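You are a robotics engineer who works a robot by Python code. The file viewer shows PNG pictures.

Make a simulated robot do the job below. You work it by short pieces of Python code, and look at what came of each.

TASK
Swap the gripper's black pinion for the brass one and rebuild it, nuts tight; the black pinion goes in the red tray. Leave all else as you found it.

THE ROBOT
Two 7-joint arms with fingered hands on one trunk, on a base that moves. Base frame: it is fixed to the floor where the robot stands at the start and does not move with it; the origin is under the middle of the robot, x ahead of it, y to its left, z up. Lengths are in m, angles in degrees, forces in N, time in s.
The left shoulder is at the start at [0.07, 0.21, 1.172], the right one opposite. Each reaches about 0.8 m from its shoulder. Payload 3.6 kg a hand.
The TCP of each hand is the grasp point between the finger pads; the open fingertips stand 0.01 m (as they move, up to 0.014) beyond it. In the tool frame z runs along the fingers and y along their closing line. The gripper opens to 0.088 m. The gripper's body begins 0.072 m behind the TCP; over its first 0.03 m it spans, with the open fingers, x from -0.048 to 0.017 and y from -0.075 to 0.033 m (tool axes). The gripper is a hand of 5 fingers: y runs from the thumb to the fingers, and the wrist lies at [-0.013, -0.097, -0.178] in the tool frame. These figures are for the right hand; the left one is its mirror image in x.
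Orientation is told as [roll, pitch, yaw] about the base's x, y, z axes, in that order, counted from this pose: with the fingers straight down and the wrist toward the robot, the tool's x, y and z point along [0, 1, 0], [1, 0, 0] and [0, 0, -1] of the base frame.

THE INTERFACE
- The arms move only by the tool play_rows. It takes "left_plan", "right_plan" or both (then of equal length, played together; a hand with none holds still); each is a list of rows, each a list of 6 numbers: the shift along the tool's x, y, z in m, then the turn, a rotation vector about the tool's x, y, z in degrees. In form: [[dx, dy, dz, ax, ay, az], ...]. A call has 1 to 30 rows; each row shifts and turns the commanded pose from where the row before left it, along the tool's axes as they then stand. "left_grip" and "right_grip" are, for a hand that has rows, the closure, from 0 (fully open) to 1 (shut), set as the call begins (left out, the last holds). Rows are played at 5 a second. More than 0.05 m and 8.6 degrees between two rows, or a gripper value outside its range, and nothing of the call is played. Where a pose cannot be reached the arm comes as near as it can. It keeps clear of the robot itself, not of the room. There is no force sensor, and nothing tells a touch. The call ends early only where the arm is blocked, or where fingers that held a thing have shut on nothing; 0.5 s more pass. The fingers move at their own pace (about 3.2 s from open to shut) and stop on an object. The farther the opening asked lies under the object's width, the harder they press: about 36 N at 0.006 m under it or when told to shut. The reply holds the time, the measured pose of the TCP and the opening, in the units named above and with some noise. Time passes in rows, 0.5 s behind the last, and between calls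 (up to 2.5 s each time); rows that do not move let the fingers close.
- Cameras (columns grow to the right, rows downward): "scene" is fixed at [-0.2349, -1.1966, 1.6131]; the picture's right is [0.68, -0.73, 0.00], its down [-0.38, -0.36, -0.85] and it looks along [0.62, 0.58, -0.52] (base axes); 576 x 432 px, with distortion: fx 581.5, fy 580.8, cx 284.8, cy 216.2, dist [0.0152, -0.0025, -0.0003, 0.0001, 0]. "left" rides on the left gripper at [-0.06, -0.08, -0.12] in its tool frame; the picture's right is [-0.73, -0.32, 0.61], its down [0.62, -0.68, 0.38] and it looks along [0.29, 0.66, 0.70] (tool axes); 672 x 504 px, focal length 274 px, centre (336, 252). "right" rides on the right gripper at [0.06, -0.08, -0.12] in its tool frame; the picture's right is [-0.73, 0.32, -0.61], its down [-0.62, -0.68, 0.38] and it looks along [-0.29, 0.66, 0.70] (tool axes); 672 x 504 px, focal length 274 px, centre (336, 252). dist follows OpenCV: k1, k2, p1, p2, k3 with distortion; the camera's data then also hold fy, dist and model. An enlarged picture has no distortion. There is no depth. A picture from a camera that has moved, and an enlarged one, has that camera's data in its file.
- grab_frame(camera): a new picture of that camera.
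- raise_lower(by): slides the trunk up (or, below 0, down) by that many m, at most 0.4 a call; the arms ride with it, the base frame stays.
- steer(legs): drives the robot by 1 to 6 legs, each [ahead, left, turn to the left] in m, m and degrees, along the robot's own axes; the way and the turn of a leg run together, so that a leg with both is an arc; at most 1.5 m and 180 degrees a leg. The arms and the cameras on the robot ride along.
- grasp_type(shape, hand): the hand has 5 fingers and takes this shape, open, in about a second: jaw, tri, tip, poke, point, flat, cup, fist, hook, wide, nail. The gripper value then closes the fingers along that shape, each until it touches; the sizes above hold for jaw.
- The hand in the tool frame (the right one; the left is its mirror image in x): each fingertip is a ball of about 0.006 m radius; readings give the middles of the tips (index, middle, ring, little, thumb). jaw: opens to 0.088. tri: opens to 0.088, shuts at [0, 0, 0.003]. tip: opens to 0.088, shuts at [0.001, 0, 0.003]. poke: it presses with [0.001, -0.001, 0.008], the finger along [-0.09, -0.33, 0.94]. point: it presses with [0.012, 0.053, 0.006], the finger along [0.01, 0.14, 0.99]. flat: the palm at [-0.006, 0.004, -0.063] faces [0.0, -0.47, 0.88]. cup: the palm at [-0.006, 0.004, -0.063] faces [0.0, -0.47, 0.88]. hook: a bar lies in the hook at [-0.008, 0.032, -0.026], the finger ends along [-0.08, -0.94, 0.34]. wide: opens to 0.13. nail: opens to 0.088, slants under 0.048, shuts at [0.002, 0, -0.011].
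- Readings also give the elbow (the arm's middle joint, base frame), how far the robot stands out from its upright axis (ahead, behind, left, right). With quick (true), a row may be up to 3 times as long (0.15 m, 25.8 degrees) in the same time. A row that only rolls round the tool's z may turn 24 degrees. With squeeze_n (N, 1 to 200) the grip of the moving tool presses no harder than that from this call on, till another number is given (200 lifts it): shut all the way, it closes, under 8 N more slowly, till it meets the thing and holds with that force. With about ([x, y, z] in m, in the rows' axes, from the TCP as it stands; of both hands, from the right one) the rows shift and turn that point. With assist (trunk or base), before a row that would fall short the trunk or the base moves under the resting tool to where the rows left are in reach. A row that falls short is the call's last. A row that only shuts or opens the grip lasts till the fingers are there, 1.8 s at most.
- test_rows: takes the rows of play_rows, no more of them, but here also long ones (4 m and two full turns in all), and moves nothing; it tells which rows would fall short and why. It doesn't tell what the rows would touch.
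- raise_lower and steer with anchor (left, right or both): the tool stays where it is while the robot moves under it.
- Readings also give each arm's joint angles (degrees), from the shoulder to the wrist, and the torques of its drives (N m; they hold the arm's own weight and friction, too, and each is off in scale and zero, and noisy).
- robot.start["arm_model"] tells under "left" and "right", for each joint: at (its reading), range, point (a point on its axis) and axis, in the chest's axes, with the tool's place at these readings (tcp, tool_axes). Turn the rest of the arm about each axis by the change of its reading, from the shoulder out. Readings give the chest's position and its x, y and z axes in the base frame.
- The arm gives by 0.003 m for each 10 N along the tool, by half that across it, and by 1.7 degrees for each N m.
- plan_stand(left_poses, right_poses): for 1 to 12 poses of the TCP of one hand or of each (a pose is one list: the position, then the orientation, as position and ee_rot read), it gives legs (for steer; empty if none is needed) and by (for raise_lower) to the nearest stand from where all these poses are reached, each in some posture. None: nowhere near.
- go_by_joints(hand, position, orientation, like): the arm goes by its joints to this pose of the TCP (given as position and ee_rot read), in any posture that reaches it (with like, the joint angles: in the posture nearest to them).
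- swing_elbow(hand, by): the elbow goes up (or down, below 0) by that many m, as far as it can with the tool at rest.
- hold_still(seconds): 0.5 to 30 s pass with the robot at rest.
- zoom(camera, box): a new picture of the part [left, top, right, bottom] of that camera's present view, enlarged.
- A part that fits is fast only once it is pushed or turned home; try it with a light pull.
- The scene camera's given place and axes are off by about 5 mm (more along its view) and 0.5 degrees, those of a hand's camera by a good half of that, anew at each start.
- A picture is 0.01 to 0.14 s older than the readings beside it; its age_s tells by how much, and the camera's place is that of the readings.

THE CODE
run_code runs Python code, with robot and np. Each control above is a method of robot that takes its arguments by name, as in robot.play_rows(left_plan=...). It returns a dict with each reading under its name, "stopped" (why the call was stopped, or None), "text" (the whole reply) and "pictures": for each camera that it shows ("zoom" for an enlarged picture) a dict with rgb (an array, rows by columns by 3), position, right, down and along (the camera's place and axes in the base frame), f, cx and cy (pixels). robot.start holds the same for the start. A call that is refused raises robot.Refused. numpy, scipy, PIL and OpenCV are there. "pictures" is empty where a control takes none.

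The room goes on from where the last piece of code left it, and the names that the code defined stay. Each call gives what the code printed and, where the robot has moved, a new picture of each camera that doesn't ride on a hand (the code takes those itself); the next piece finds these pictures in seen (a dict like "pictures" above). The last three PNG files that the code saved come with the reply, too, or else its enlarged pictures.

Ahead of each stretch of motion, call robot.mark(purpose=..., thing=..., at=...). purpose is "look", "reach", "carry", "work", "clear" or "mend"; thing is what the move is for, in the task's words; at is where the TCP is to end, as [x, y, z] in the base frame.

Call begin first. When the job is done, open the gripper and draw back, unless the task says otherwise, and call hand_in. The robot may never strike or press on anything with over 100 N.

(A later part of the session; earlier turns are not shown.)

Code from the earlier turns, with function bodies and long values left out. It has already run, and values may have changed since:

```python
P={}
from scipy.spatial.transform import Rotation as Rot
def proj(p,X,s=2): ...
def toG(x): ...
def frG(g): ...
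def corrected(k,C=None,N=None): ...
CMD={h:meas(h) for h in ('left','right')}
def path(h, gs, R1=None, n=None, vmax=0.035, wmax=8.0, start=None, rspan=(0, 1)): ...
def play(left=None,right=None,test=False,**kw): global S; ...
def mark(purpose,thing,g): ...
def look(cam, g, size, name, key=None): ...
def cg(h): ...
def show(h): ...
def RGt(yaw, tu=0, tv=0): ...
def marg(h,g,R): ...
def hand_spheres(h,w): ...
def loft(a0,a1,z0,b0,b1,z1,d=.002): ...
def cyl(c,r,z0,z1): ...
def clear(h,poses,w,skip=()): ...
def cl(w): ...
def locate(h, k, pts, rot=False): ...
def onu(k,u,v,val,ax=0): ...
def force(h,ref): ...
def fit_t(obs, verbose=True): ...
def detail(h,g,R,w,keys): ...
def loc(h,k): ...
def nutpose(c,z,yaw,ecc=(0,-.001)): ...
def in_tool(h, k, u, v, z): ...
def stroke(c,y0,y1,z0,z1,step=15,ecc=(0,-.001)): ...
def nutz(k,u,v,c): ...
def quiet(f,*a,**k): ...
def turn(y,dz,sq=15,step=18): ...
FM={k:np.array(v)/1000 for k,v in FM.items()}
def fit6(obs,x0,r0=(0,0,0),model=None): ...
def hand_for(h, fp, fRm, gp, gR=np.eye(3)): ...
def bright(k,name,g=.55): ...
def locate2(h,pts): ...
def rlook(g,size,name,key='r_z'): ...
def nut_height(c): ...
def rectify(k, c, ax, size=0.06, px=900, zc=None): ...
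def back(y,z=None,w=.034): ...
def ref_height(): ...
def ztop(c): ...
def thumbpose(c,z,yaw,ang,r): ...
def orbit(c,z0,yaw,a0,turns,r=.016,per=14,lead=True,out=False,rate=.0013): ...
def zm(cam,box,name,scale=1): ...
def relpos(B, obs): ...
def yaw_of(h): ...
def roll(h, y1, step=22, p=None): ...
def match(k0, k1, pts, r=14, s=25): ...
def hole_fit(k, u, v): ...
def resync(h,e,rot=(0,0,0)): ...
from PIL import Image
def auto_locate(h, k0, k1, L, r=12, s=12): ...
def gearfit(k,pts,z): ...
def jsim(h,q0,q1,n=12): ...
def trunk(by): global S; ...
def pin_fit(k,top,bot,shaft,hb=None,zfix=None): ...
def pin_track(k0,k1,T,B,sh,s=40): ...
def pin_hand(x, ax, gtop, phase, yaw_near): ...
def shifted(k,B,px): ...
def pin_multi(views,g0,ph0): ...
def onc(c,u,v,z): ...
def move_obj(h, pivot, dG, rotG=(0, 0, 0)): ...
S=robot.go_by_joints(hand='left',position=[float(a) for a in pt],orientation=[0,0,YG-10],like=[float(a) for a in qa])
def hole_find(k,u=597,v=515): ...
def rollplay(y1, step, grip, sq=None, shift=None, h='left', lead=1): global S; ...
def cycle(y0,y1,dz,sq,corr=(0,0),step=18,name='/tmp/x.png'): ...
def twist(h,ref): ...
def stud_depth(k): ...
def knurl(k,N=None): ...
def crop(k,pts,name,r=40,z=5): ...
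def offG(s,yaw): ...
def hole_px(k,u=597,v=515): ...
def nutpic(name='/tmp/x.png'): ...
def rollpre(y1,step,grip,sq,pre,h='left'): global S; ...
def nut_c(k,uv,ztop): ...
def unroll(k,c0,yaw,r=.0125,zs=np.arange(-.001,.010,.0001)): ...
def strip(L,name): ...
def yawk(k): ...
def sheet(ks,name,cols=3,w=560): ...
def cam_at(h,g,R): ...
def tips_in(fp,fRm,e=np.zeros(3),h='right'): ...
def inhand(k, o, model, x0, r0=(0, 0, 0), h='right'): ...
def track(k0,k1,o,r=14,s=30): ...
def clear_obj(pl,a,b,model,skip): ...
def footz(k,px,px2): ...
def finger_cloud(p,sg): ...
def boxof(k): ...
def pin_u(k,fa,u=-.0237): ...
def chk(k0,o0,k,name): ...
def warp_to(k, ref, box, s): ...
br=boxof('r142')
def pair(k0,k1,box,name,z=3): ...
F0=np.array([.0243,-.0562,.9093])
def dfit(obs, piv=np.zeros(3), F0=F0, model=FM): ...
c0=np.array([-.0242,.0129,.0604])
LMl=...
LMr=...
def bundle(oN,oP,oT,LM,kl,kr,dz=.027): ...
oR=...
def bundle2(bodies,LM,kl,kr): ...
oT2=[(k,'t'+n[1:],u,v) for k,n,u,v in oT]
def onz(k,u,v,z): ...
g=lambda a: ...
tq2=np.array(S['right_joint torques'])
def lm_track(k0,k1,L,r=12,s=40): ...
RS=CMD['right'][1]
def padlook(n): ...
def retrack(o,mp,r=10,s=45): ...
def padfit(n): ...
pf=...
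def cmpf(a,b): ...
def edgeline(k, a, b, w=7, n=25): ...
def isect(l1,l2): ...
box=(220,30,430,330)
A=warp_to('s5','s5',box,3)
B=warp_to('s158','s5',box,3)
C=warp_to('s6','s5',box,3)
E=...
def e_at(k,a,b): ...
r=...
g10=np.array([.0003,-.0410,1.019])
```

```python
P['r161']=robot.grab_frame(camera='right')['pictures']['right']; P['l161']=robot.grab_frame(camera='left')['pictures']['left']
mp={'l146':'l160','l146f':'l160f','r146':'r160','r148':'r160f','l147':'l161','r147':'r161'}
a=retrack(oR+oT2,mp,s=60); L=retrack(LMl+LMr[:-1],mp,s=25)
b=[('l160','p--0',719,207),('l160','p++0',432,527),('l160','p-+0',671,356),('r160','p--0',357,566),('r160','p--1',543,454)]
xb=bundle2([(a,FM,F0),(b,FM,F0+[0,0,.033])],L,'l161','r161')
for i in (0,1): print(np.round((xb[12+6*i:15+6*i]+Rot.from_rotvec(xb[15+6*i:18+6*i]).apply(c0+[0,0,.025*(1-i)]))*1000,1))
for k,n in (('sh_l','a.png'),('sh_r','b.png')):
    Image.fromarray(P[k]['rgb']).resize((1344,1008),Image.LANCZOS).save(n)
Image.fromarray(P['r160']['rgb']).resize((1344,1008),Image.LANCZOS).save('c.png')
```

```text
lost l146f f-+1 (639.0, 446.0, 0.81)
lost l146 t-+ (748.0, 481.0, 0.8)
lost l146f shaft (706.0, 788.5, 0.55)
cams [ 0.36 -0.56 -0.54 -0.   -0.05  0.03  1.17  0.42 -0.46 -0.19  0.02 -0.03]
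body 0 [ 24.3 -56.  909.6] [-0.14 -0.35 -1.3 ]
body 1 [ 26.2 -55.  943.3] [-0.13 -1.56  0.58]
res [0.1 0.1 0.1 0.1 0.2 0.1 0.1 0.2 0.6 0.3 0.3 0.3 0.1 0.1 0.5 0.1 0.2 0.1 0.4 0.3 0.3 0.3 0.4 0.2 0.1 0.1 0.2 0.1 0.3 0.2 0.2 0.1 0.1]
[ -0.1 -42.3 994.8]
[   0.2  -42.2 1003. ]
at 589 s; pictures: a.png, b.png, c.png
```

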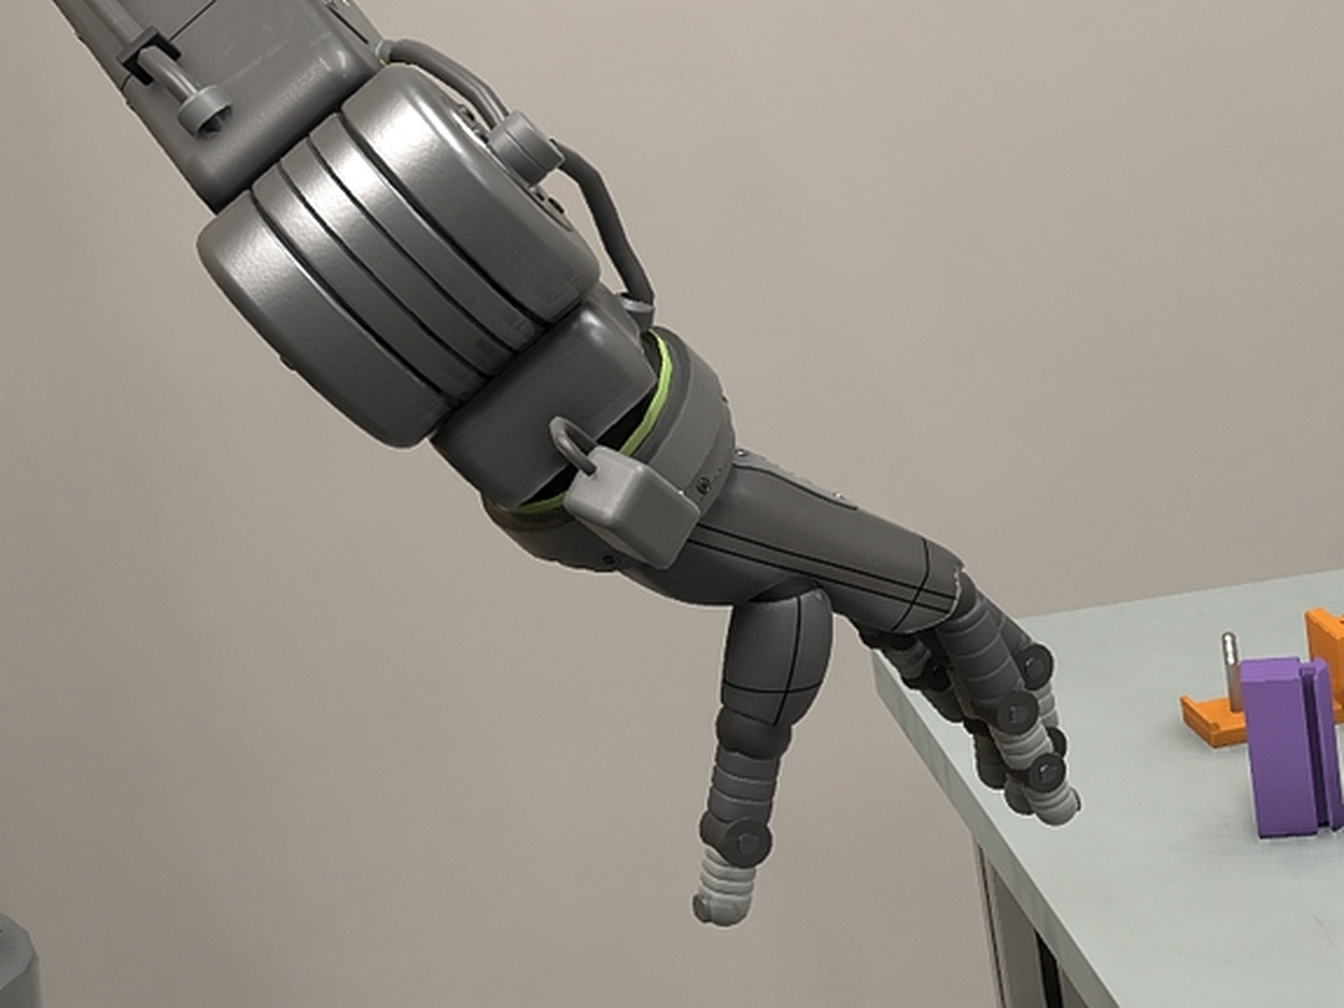

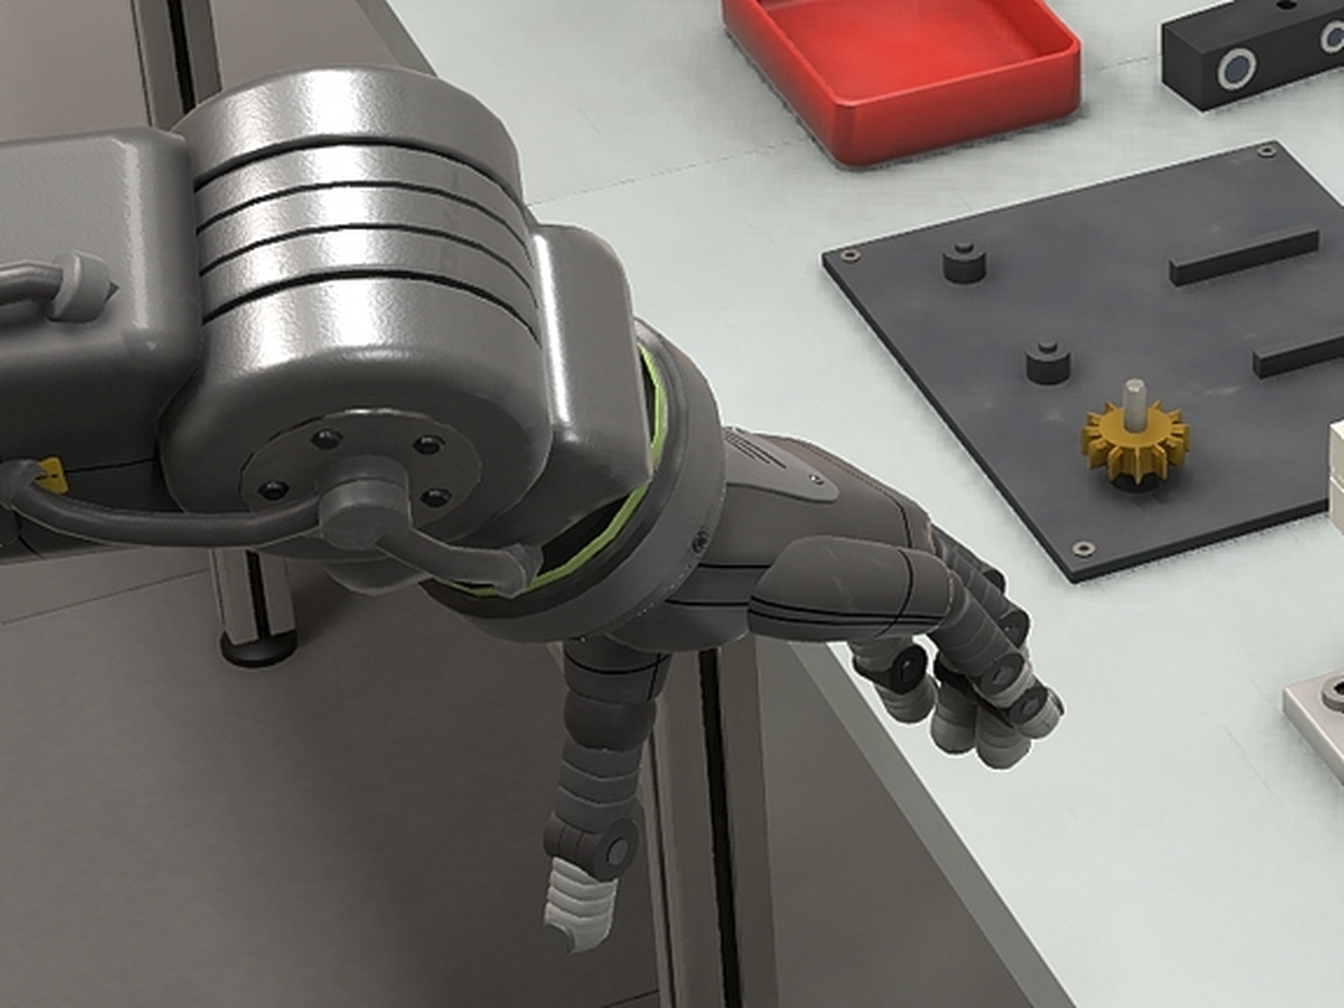

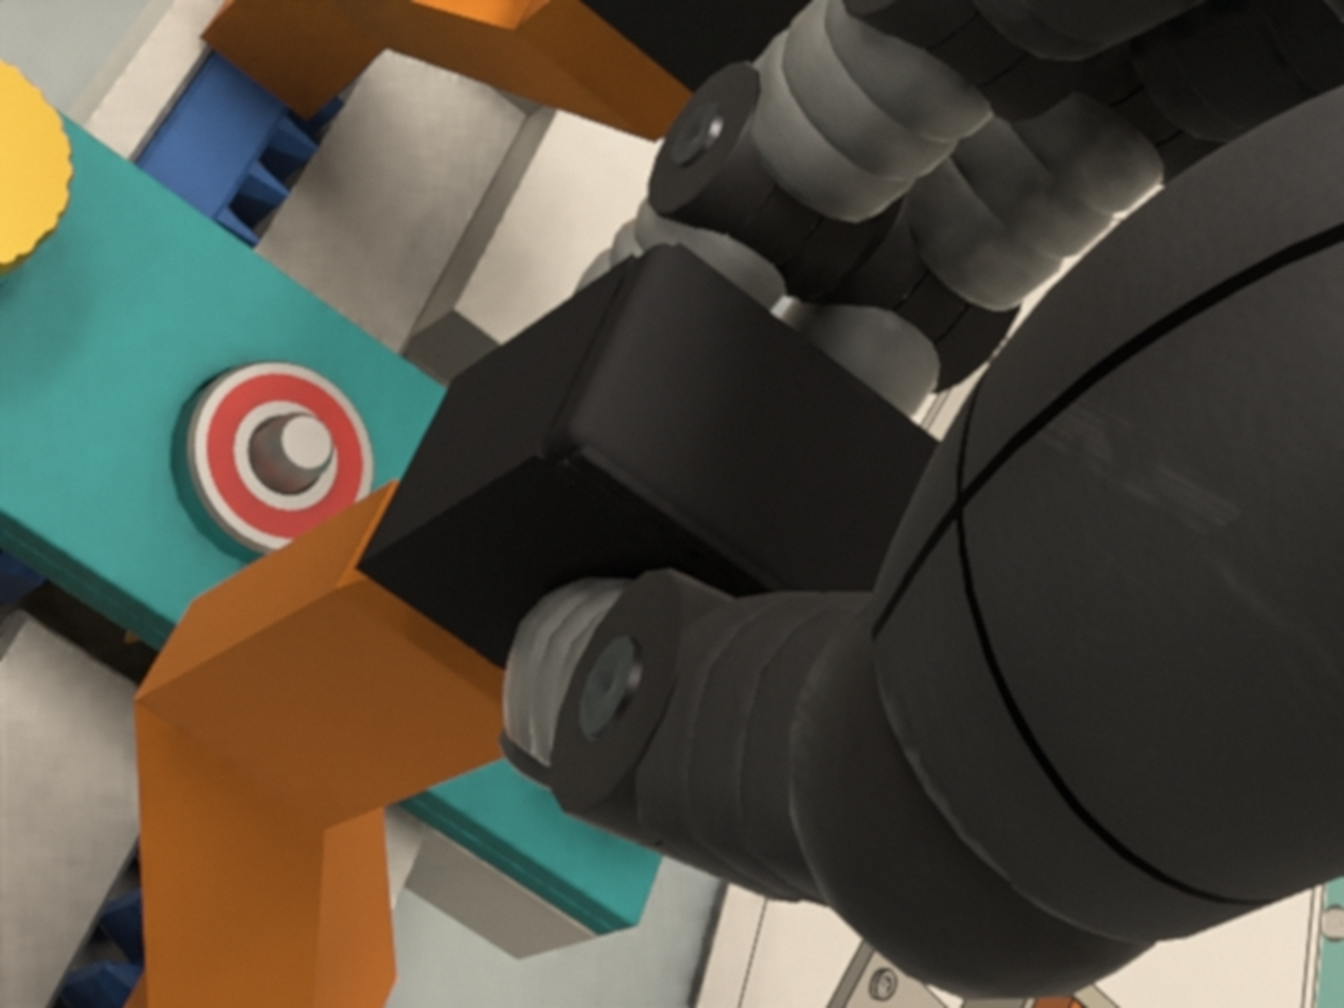

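```python
zm('left',[300,100,560,295],'a.png',2)
zm('scene',[340,195,436,267],'b.png',2)
zm('right',[320,330,470,442],'c.png',2);
zm('left',[130,50,310,185],'a.png',2);
```

```text
at 589 s; pictures: b.png, c.png, a.png
```

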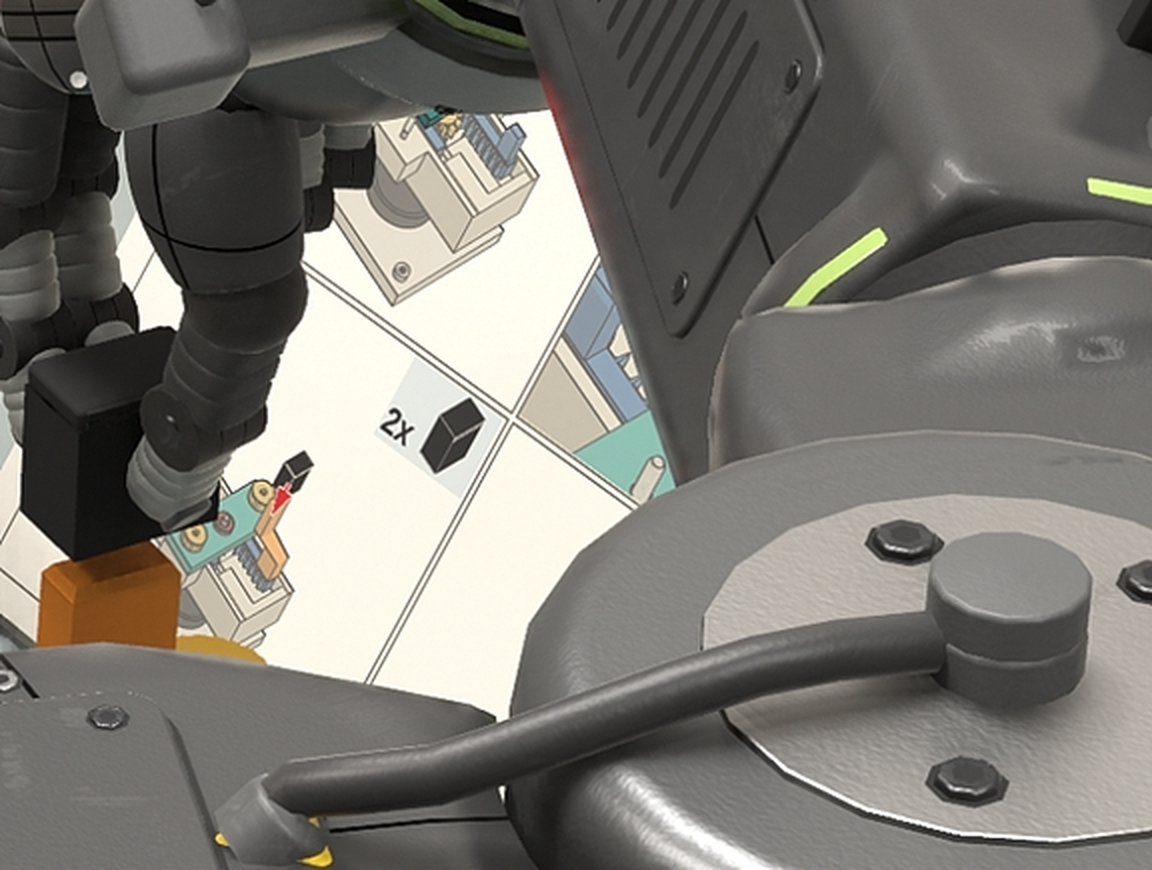

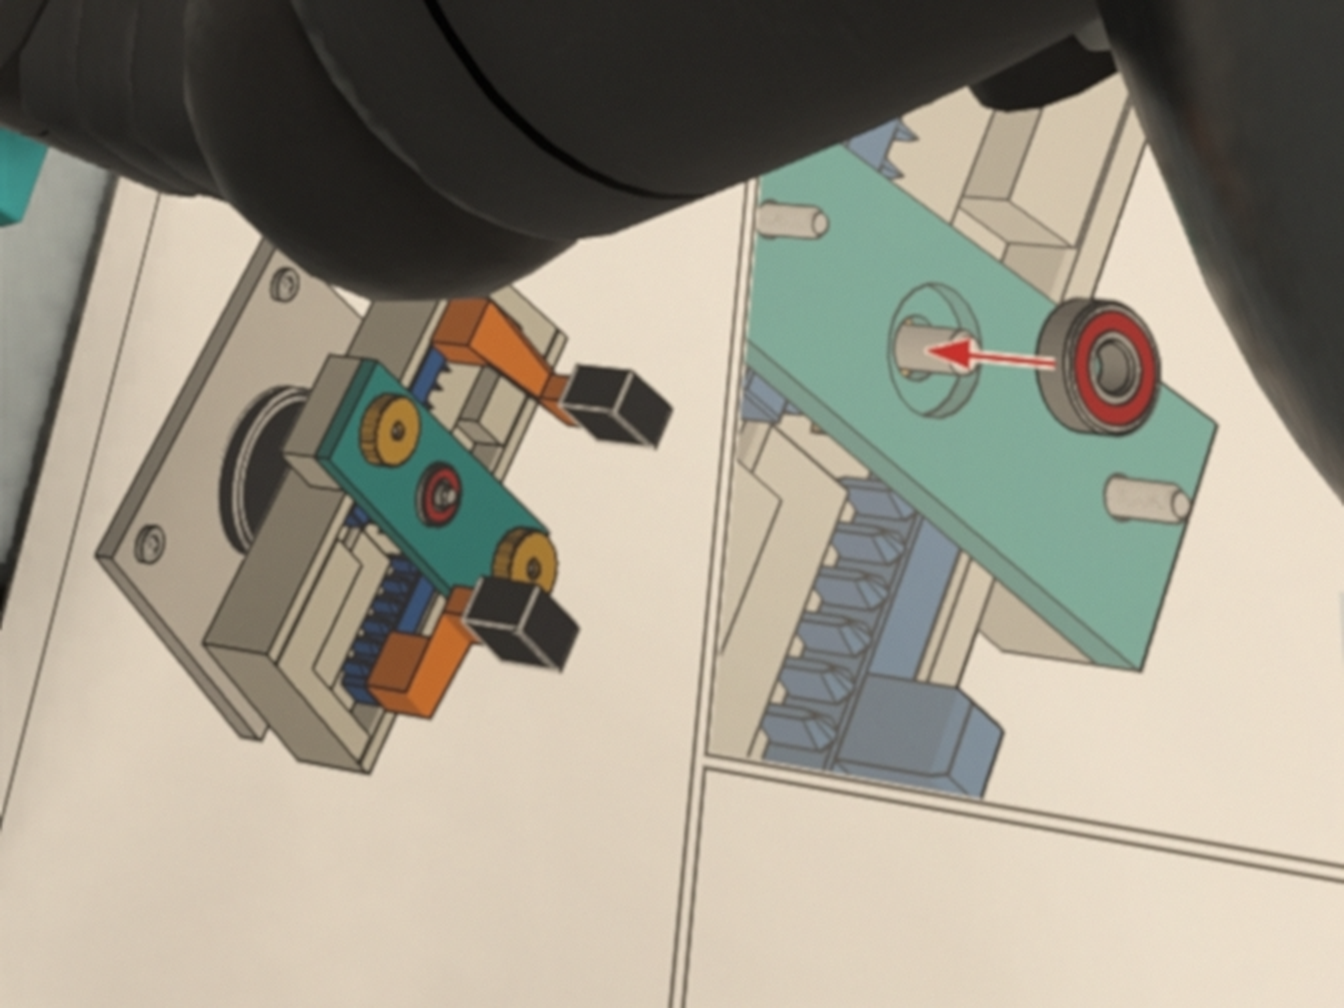

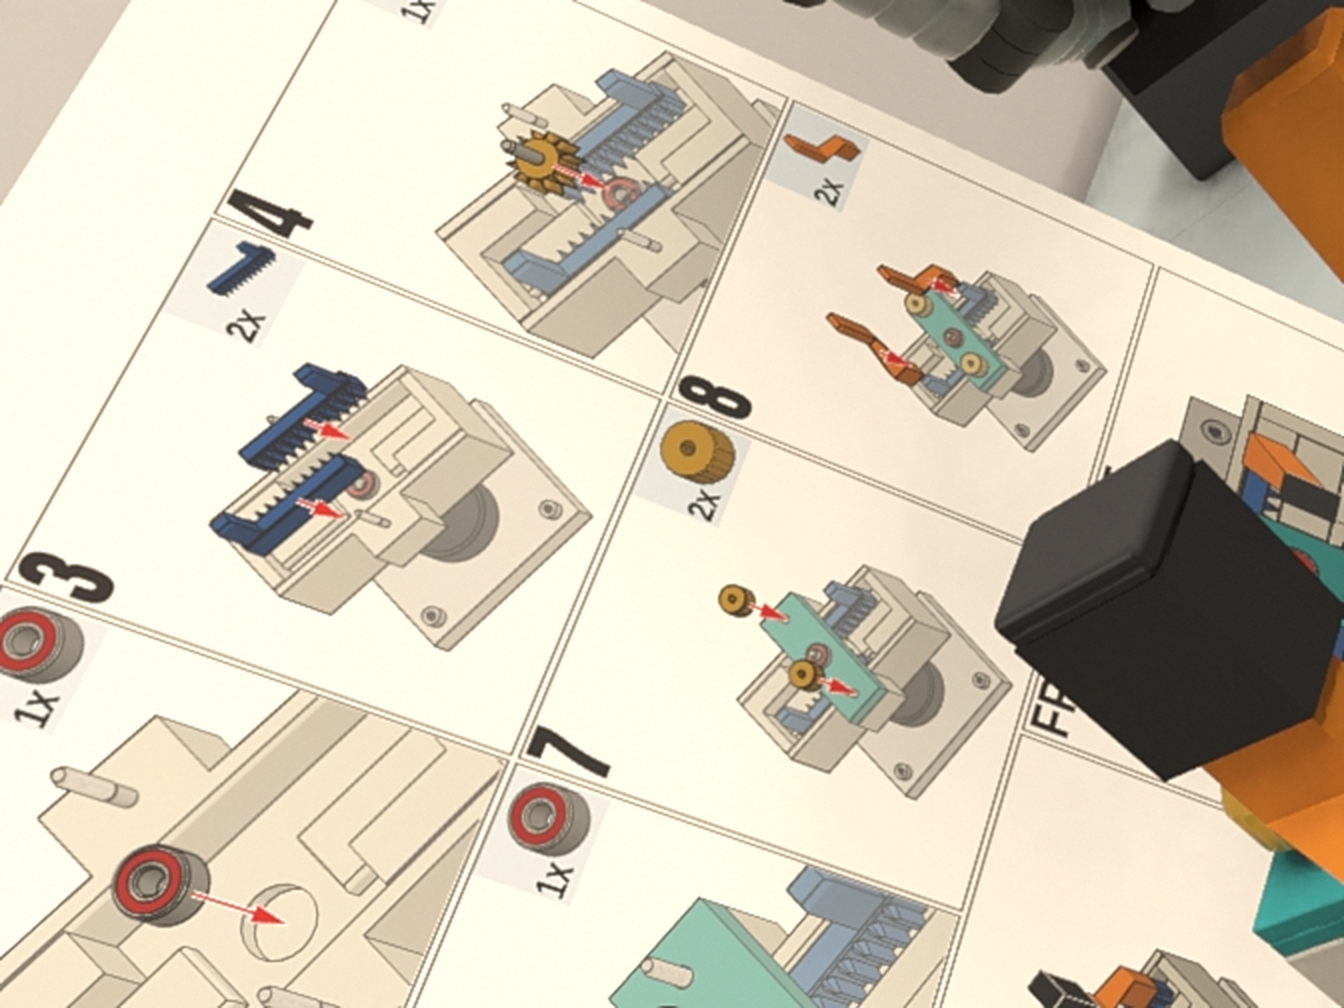

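```python
mouth=np.array([.0002,-.0422,1.003]); rotP=np.array([0,.9,-1.2])
steps=[((-.0002,0,-.003),.5),((-.0003,0,-.009),1),((-.0003,0,-.017),1),((-.0002,-.0001,-.025),1),((-.0002,-.0001,-.0305),1),((-.0002,-.0001,-.0332),1)]
plan=[move_obj('right',mouth,d,rotP*s) for d,s in steps]
mark('mend','right finger pad',toG(plan[-1][0]))
play(right=plan); RS=CMD['right'][1]; gS=cg('right')
padlook(162); tq5=np.array(S['right_joint torques'])
print([tuple(np.round(np.array(x[:2])-p,1).tolist()) for p,x in zip(pf,match('l154f','l162f',pf,r=14,s=20))])
print(match('r160','r162',[(357,566),(543,454)]))
```

```text
right cmd [  0.4 -41.1 985.8] [ 2.5 -1.  88.4] err tcp [-1. -1.  0.] cam [1.2 0.2 0.9] rot [-0.4 -0.2  0.2] w 0.0107 
   q [90, 28, -92, 93, 109, -55, -29] tq [13.95, 0.55, 5.52, -0.42, 0.18, 0.32, -0.02] t 591.0 None [160.0, -50.0]
hand pushes with [ 0.1 -0.7 -0.2] N
[[0.007, 0.0108, 0.0023], [-0.0071, 0.0107, 0.0019], [-0.021, -0.0038, -0.055], [-0.0306, -0.0042, -0.0583], [-0.0006, -0.0135, 0.003]]
p--0:[-4.  -2.5] p-+0:[ -8.  -10.5] p++0:[-5.  -7.5] n--:[-4.  0.] n++:[-1.   1.5] f--0:[ 8.5 10. ] f++1:[ 6.5 10. ] p--1:[-2.5 -7.5] bg:[-0.5  0.5] bg:[0.  0.5] bg:[0.  0.5] bg:[0.  0.5]
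[(1.0, 0.5), (0.5, 0.5), (0.0, 0.5), (0.5, 1.0), (1.5, -2.0), (3.5, -2.5), (2.5, -1.5), (2.0, -2.5), (3.5, -2.5), (4.5, -6.0), (5.0, -3.5), (2.5, -7.0)]
[(355.5, 574.5, 0.98), (536.0, 472.5, 0.97)]
at 591 s; pictures: scene, a.png, b.png, c.png
```

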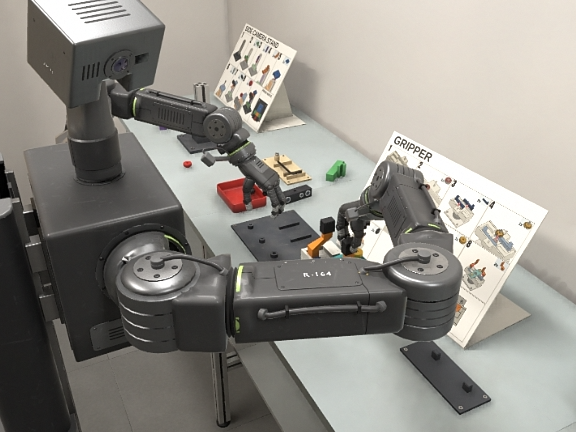

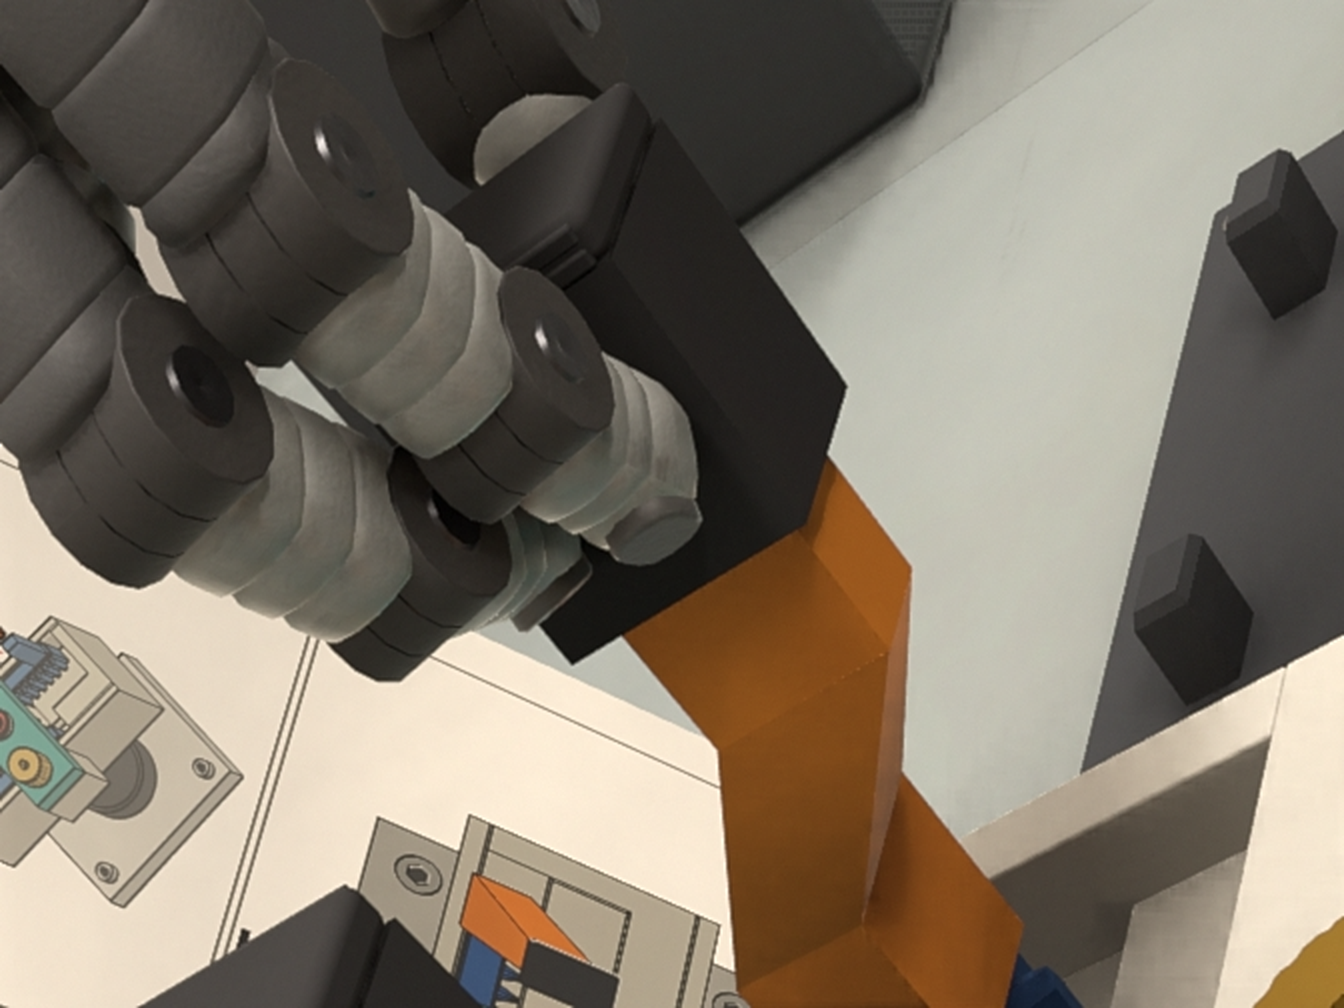

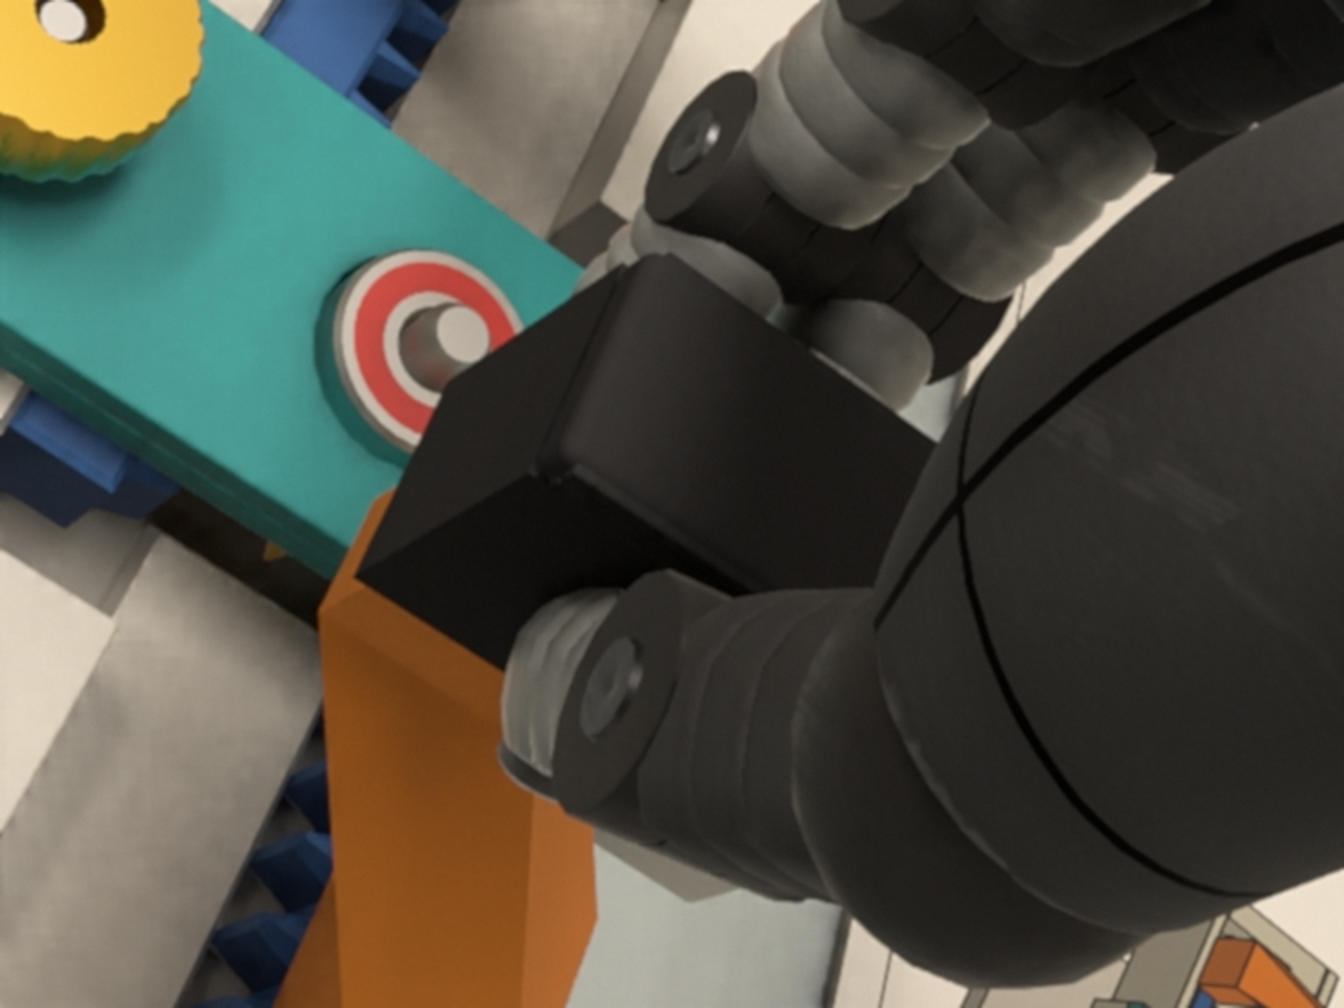

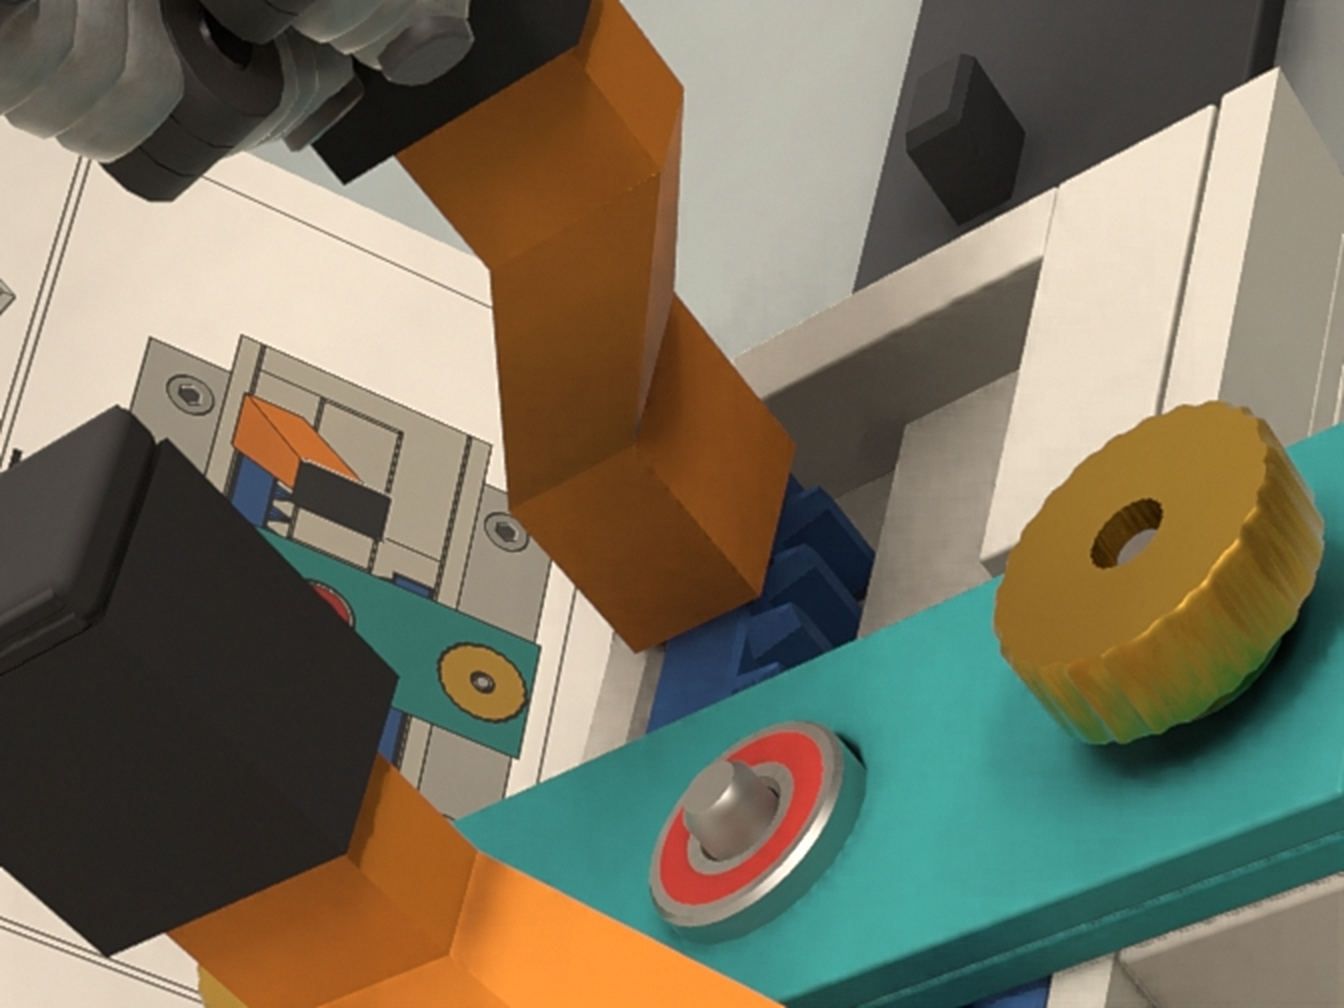

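```python
gN2=gS+np.array([0,.0006,-.0006]); gD=gS+np.array([.0011,.0006,-.0058])
mark('work','right finger pad',gN2)
play(right=[(frG(x),RS) for x in (gS+[.0003,.0006,-.002],gS+[.0008,.0006,-.0043],gD,gD,(gD+gN2)/2,gN2)])
padlook(163)
print([tuple(np.round(np.array(x[:2])-p,1).tolist()) for p,x in zip(pf,match('l154f','l163f',pf,r=14,s=20))])
print(match('r160','r163',[(357,566),(543,454)]))
```

```text
right cmd [  0.4 -40.5 985.2] [ 2.5 -1.  88.4] err tcp [0.3 0.2 0.3] cam [ 1.  -0.2 -0.2] rot [-0.4 -0.2  0.2] w 0.0121 
   q [90, 27, -92, 92, 109, -55, -29] tq [13.91, 0.24, 4.85, 0.0, 0.06, 0.35, 0.0] t 592.7 None [160.0, -50.0]
hand pushes with [ 0.3  0.1 -1.8] N
[[0.007, 0.0108, 0.0023], [-0.0076, 0.0101, 0.002], [-0.021, -0.0038, -0.055], [-0.0306, -0.0042, -0.0583], [-0.0005, -0.0122, 0.0021]]
p--0:[3.5 3.5] p-+0:[-4.5 -1.5] p++0:[ 0. -5.] n--:[0. 4.] n++:[0.5 2. ] f--0:[ 9. 11.] f++1:[4.5 2.5] p--1:[ 4.5 -2. ] bg:[-1.   0.5] bg:[-1.   0.5] bg:[-1.  1.] bg:[-1.  1.]
[(0.0, 2.0), (-0.5, 1.5), (0.0, 2.0), (-1.0, 2.5), (2.0, -2.0), (1.5, -1.0), (0.5, -3.0), (1.5, -1.5), (2.0, -0.5), (9.0, -1.5), (7.0, -2.5), (7.5, -4.5)]
[(353.0, 562.5, 0.89), (531.0, 456.0, 0.93)]
at 593 s; pictures: scene, a.png, b.png, c.png
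```

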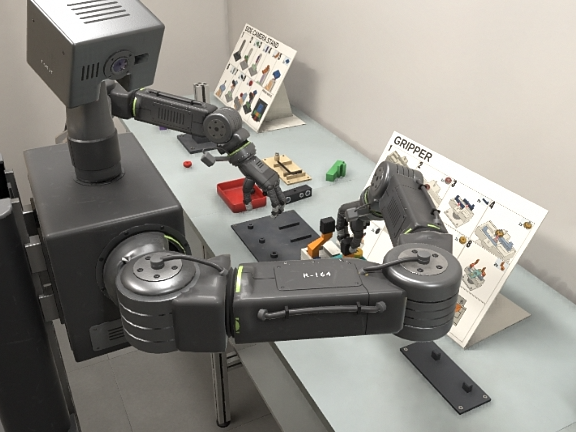

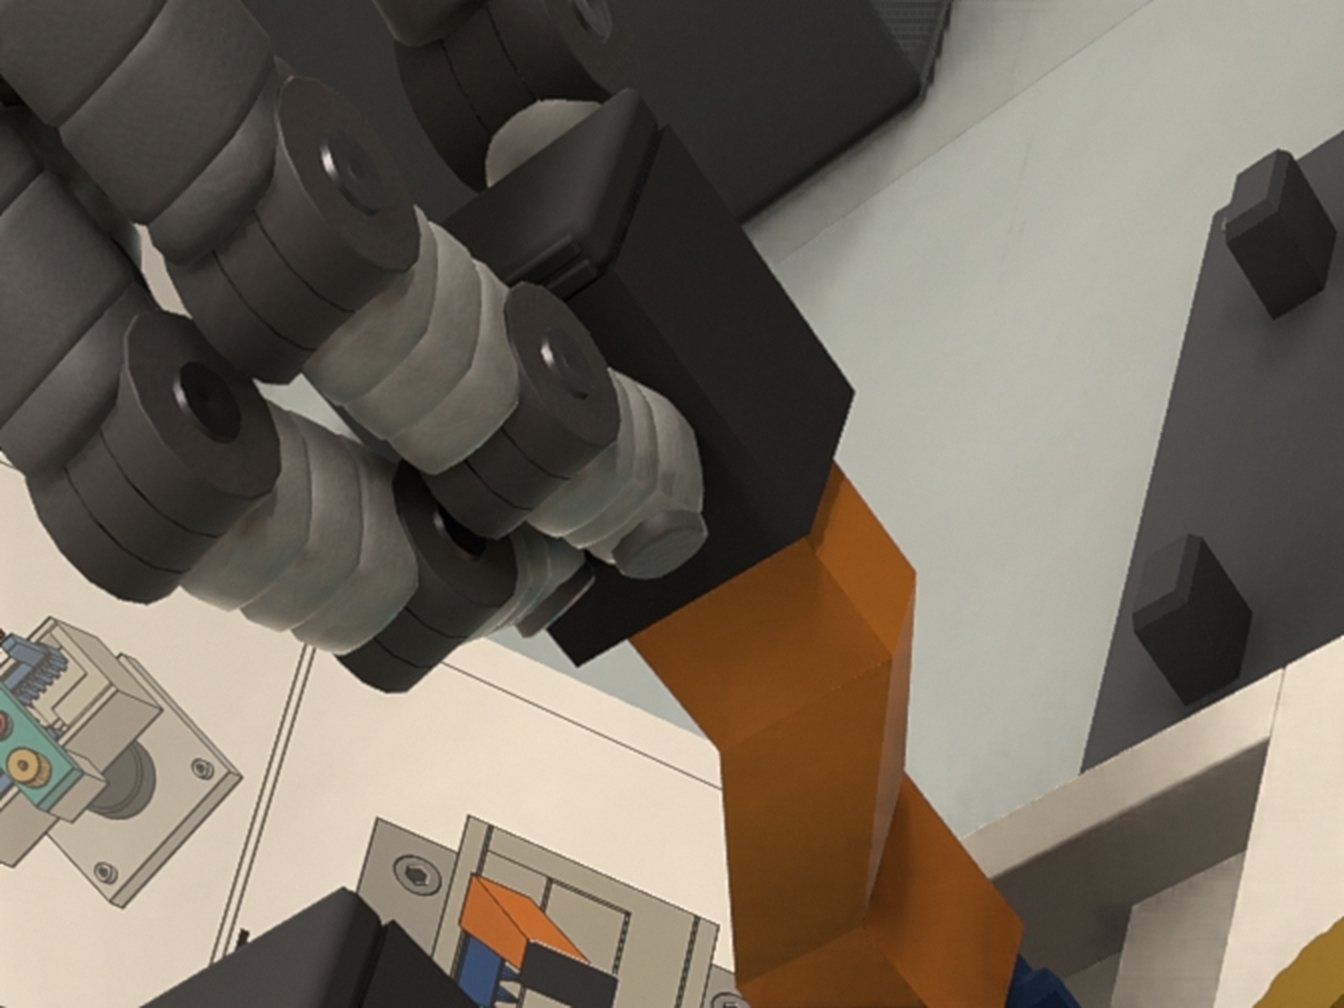

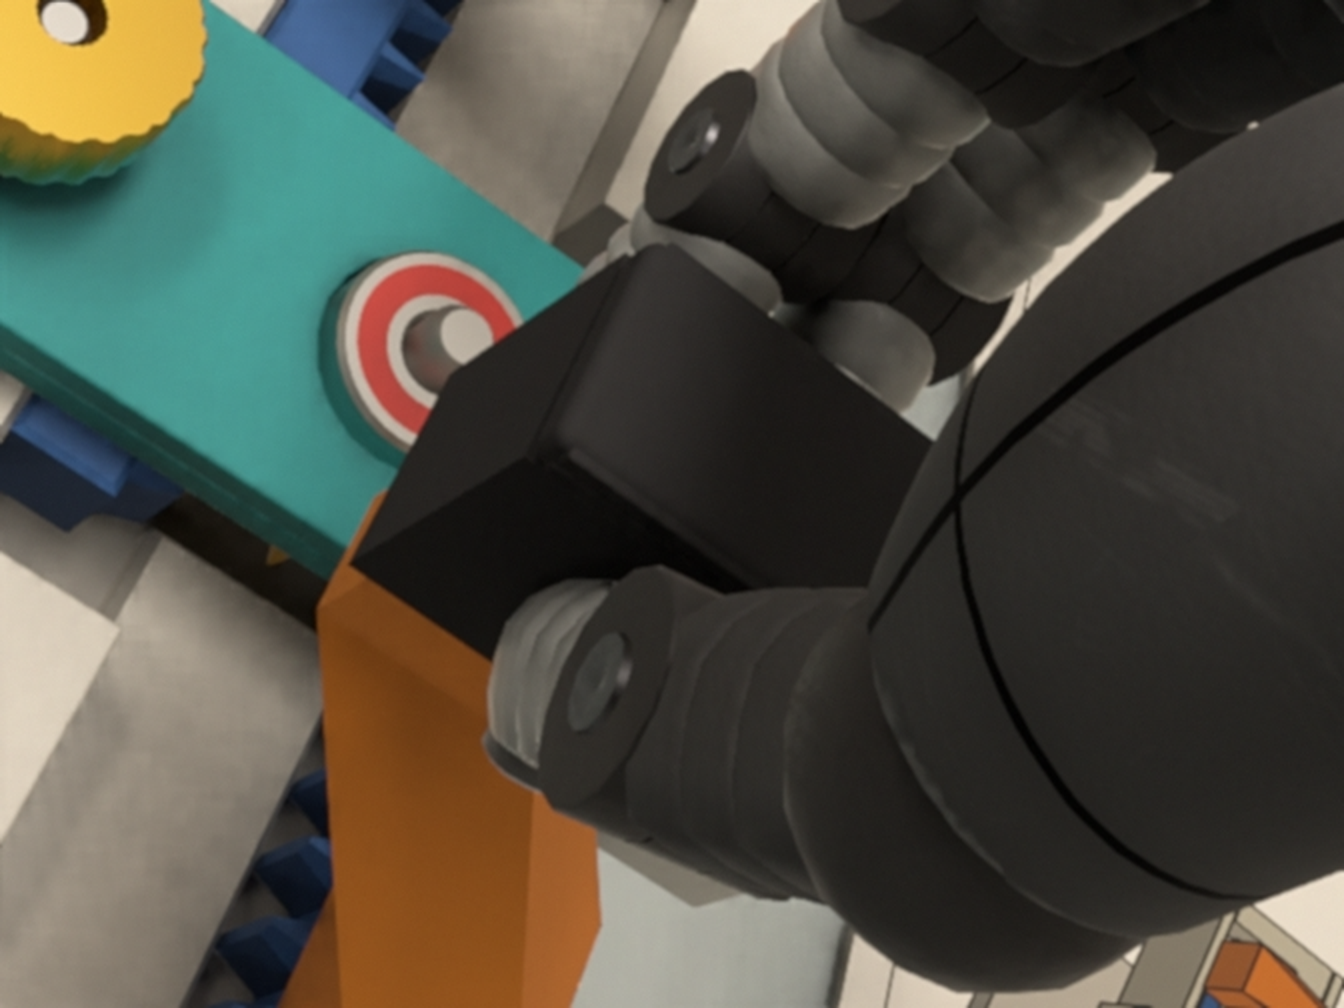

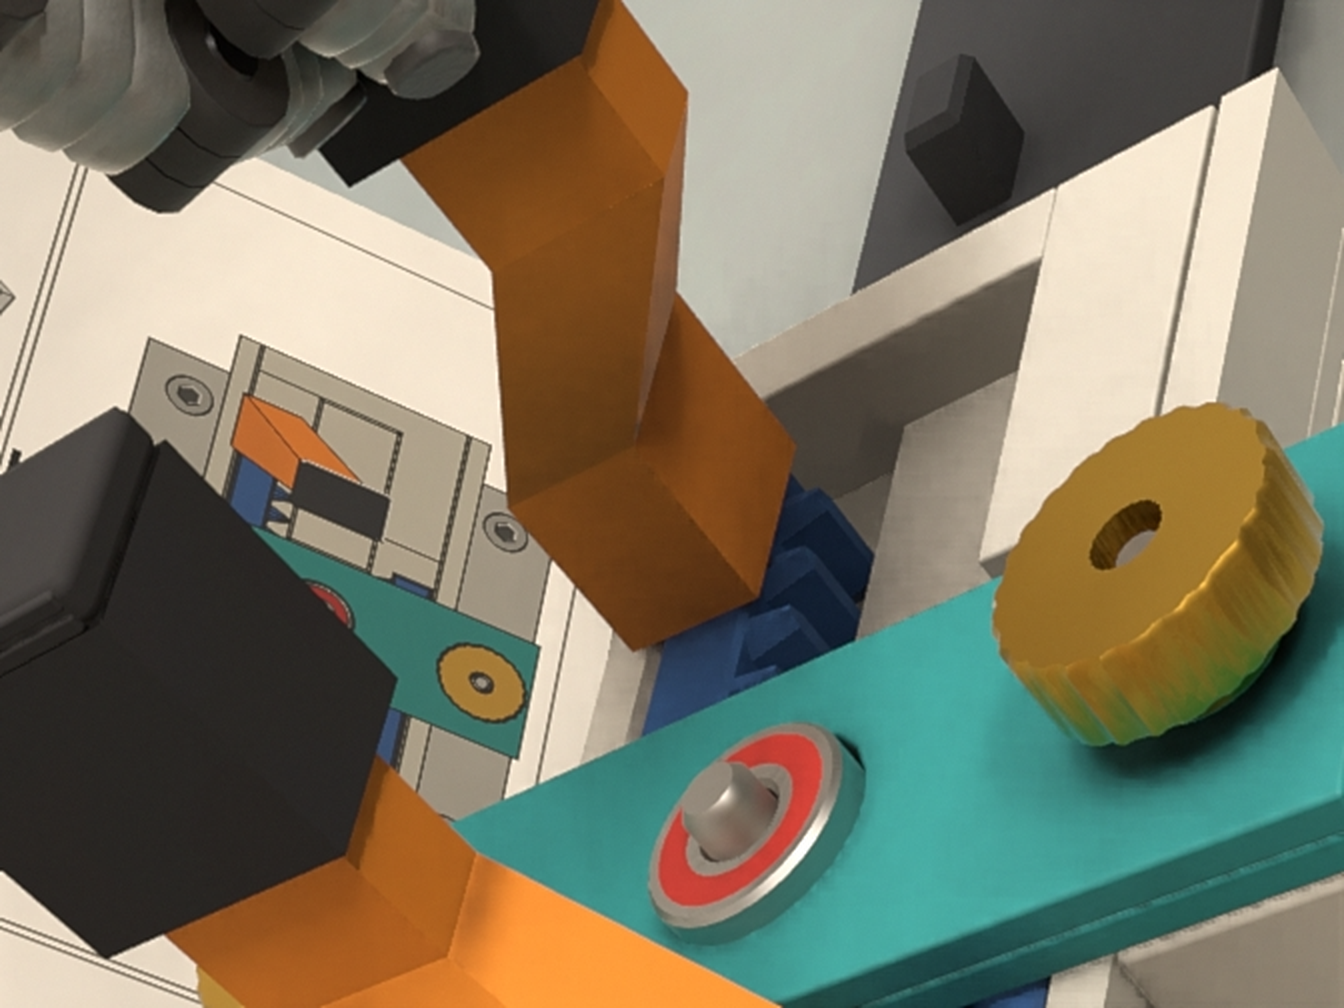

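```python
g11=gN2+np.array([.0005,0,.0013])
mark('work','right finger pad',g11)
play(right=[(frG(g11),RS)])
padlook(164)
print([tuple(np.round(np.array(x[:2])-p,1).tolist()) for p,x in zip(pf,match('l154f','l164f',pf,r=14,s=20))])
print(match('r163','r164',[(352,564),(531,456),(317,608),(118,628)]))
```

```text
right cmd [  0.9 -40.5 986.5] [ 2.5 -1.  88.4] err tcp [-0.3  0.3 -0.8] cam [ 0.4 -0.1 -1.4] rot [-0.4 -0.2  0.2] w 0.0121 
   q [90, 27, -92, 93, 109, -55, -29] tq [14.59, 0.31, 5.52, -0.23, 0.18, 0.31, -0.03] t 593.0 None [160.0, -50.0]
hand pushes with [ 0.  -0.9  0.2] N
[[0.007, 0.0108, 0.0023], [-0.0074, 0.0106, 0.0017], [-0.021, -0.0038, -0.055], [-0.0306, -0.0042, -0.0583], [-0.0005, -0.0122, 0.0021]]
p--0:[4.5 4.5] p-+0:[-3.  -0.5] p++0:[ 1. -4.] n--:[1.5 6. ] n++:[1.5 3.5] f--0:[ 9.5 11.5] f++1:[5.  3.5] p--1:[ 6.  -0.5] bg:[-1.   1.5] bg:[-1.  1.] bg:[-0.5  2. ] bg:[-0.5  1.5]
[(0.0, 3.5), (0.0, 2.5), (0.5, 2.5), (0.0, 4.0), (2.5, -0.5), (2.0, 0.0), (1.0, -1.5), (1.0, -0.5), (2.5, 0.5), (10.0, 0.0), (7.5, -1.5), (8.5, -3.5)]
[(351.5, 565.0, 1.0), (529.5, 456.5, 0.97), (316.5, 609.0, 1.0), (118.5, 629.0, 0.99)]
at 593 s; pictures: scene, a.png, b.png, c.png
```

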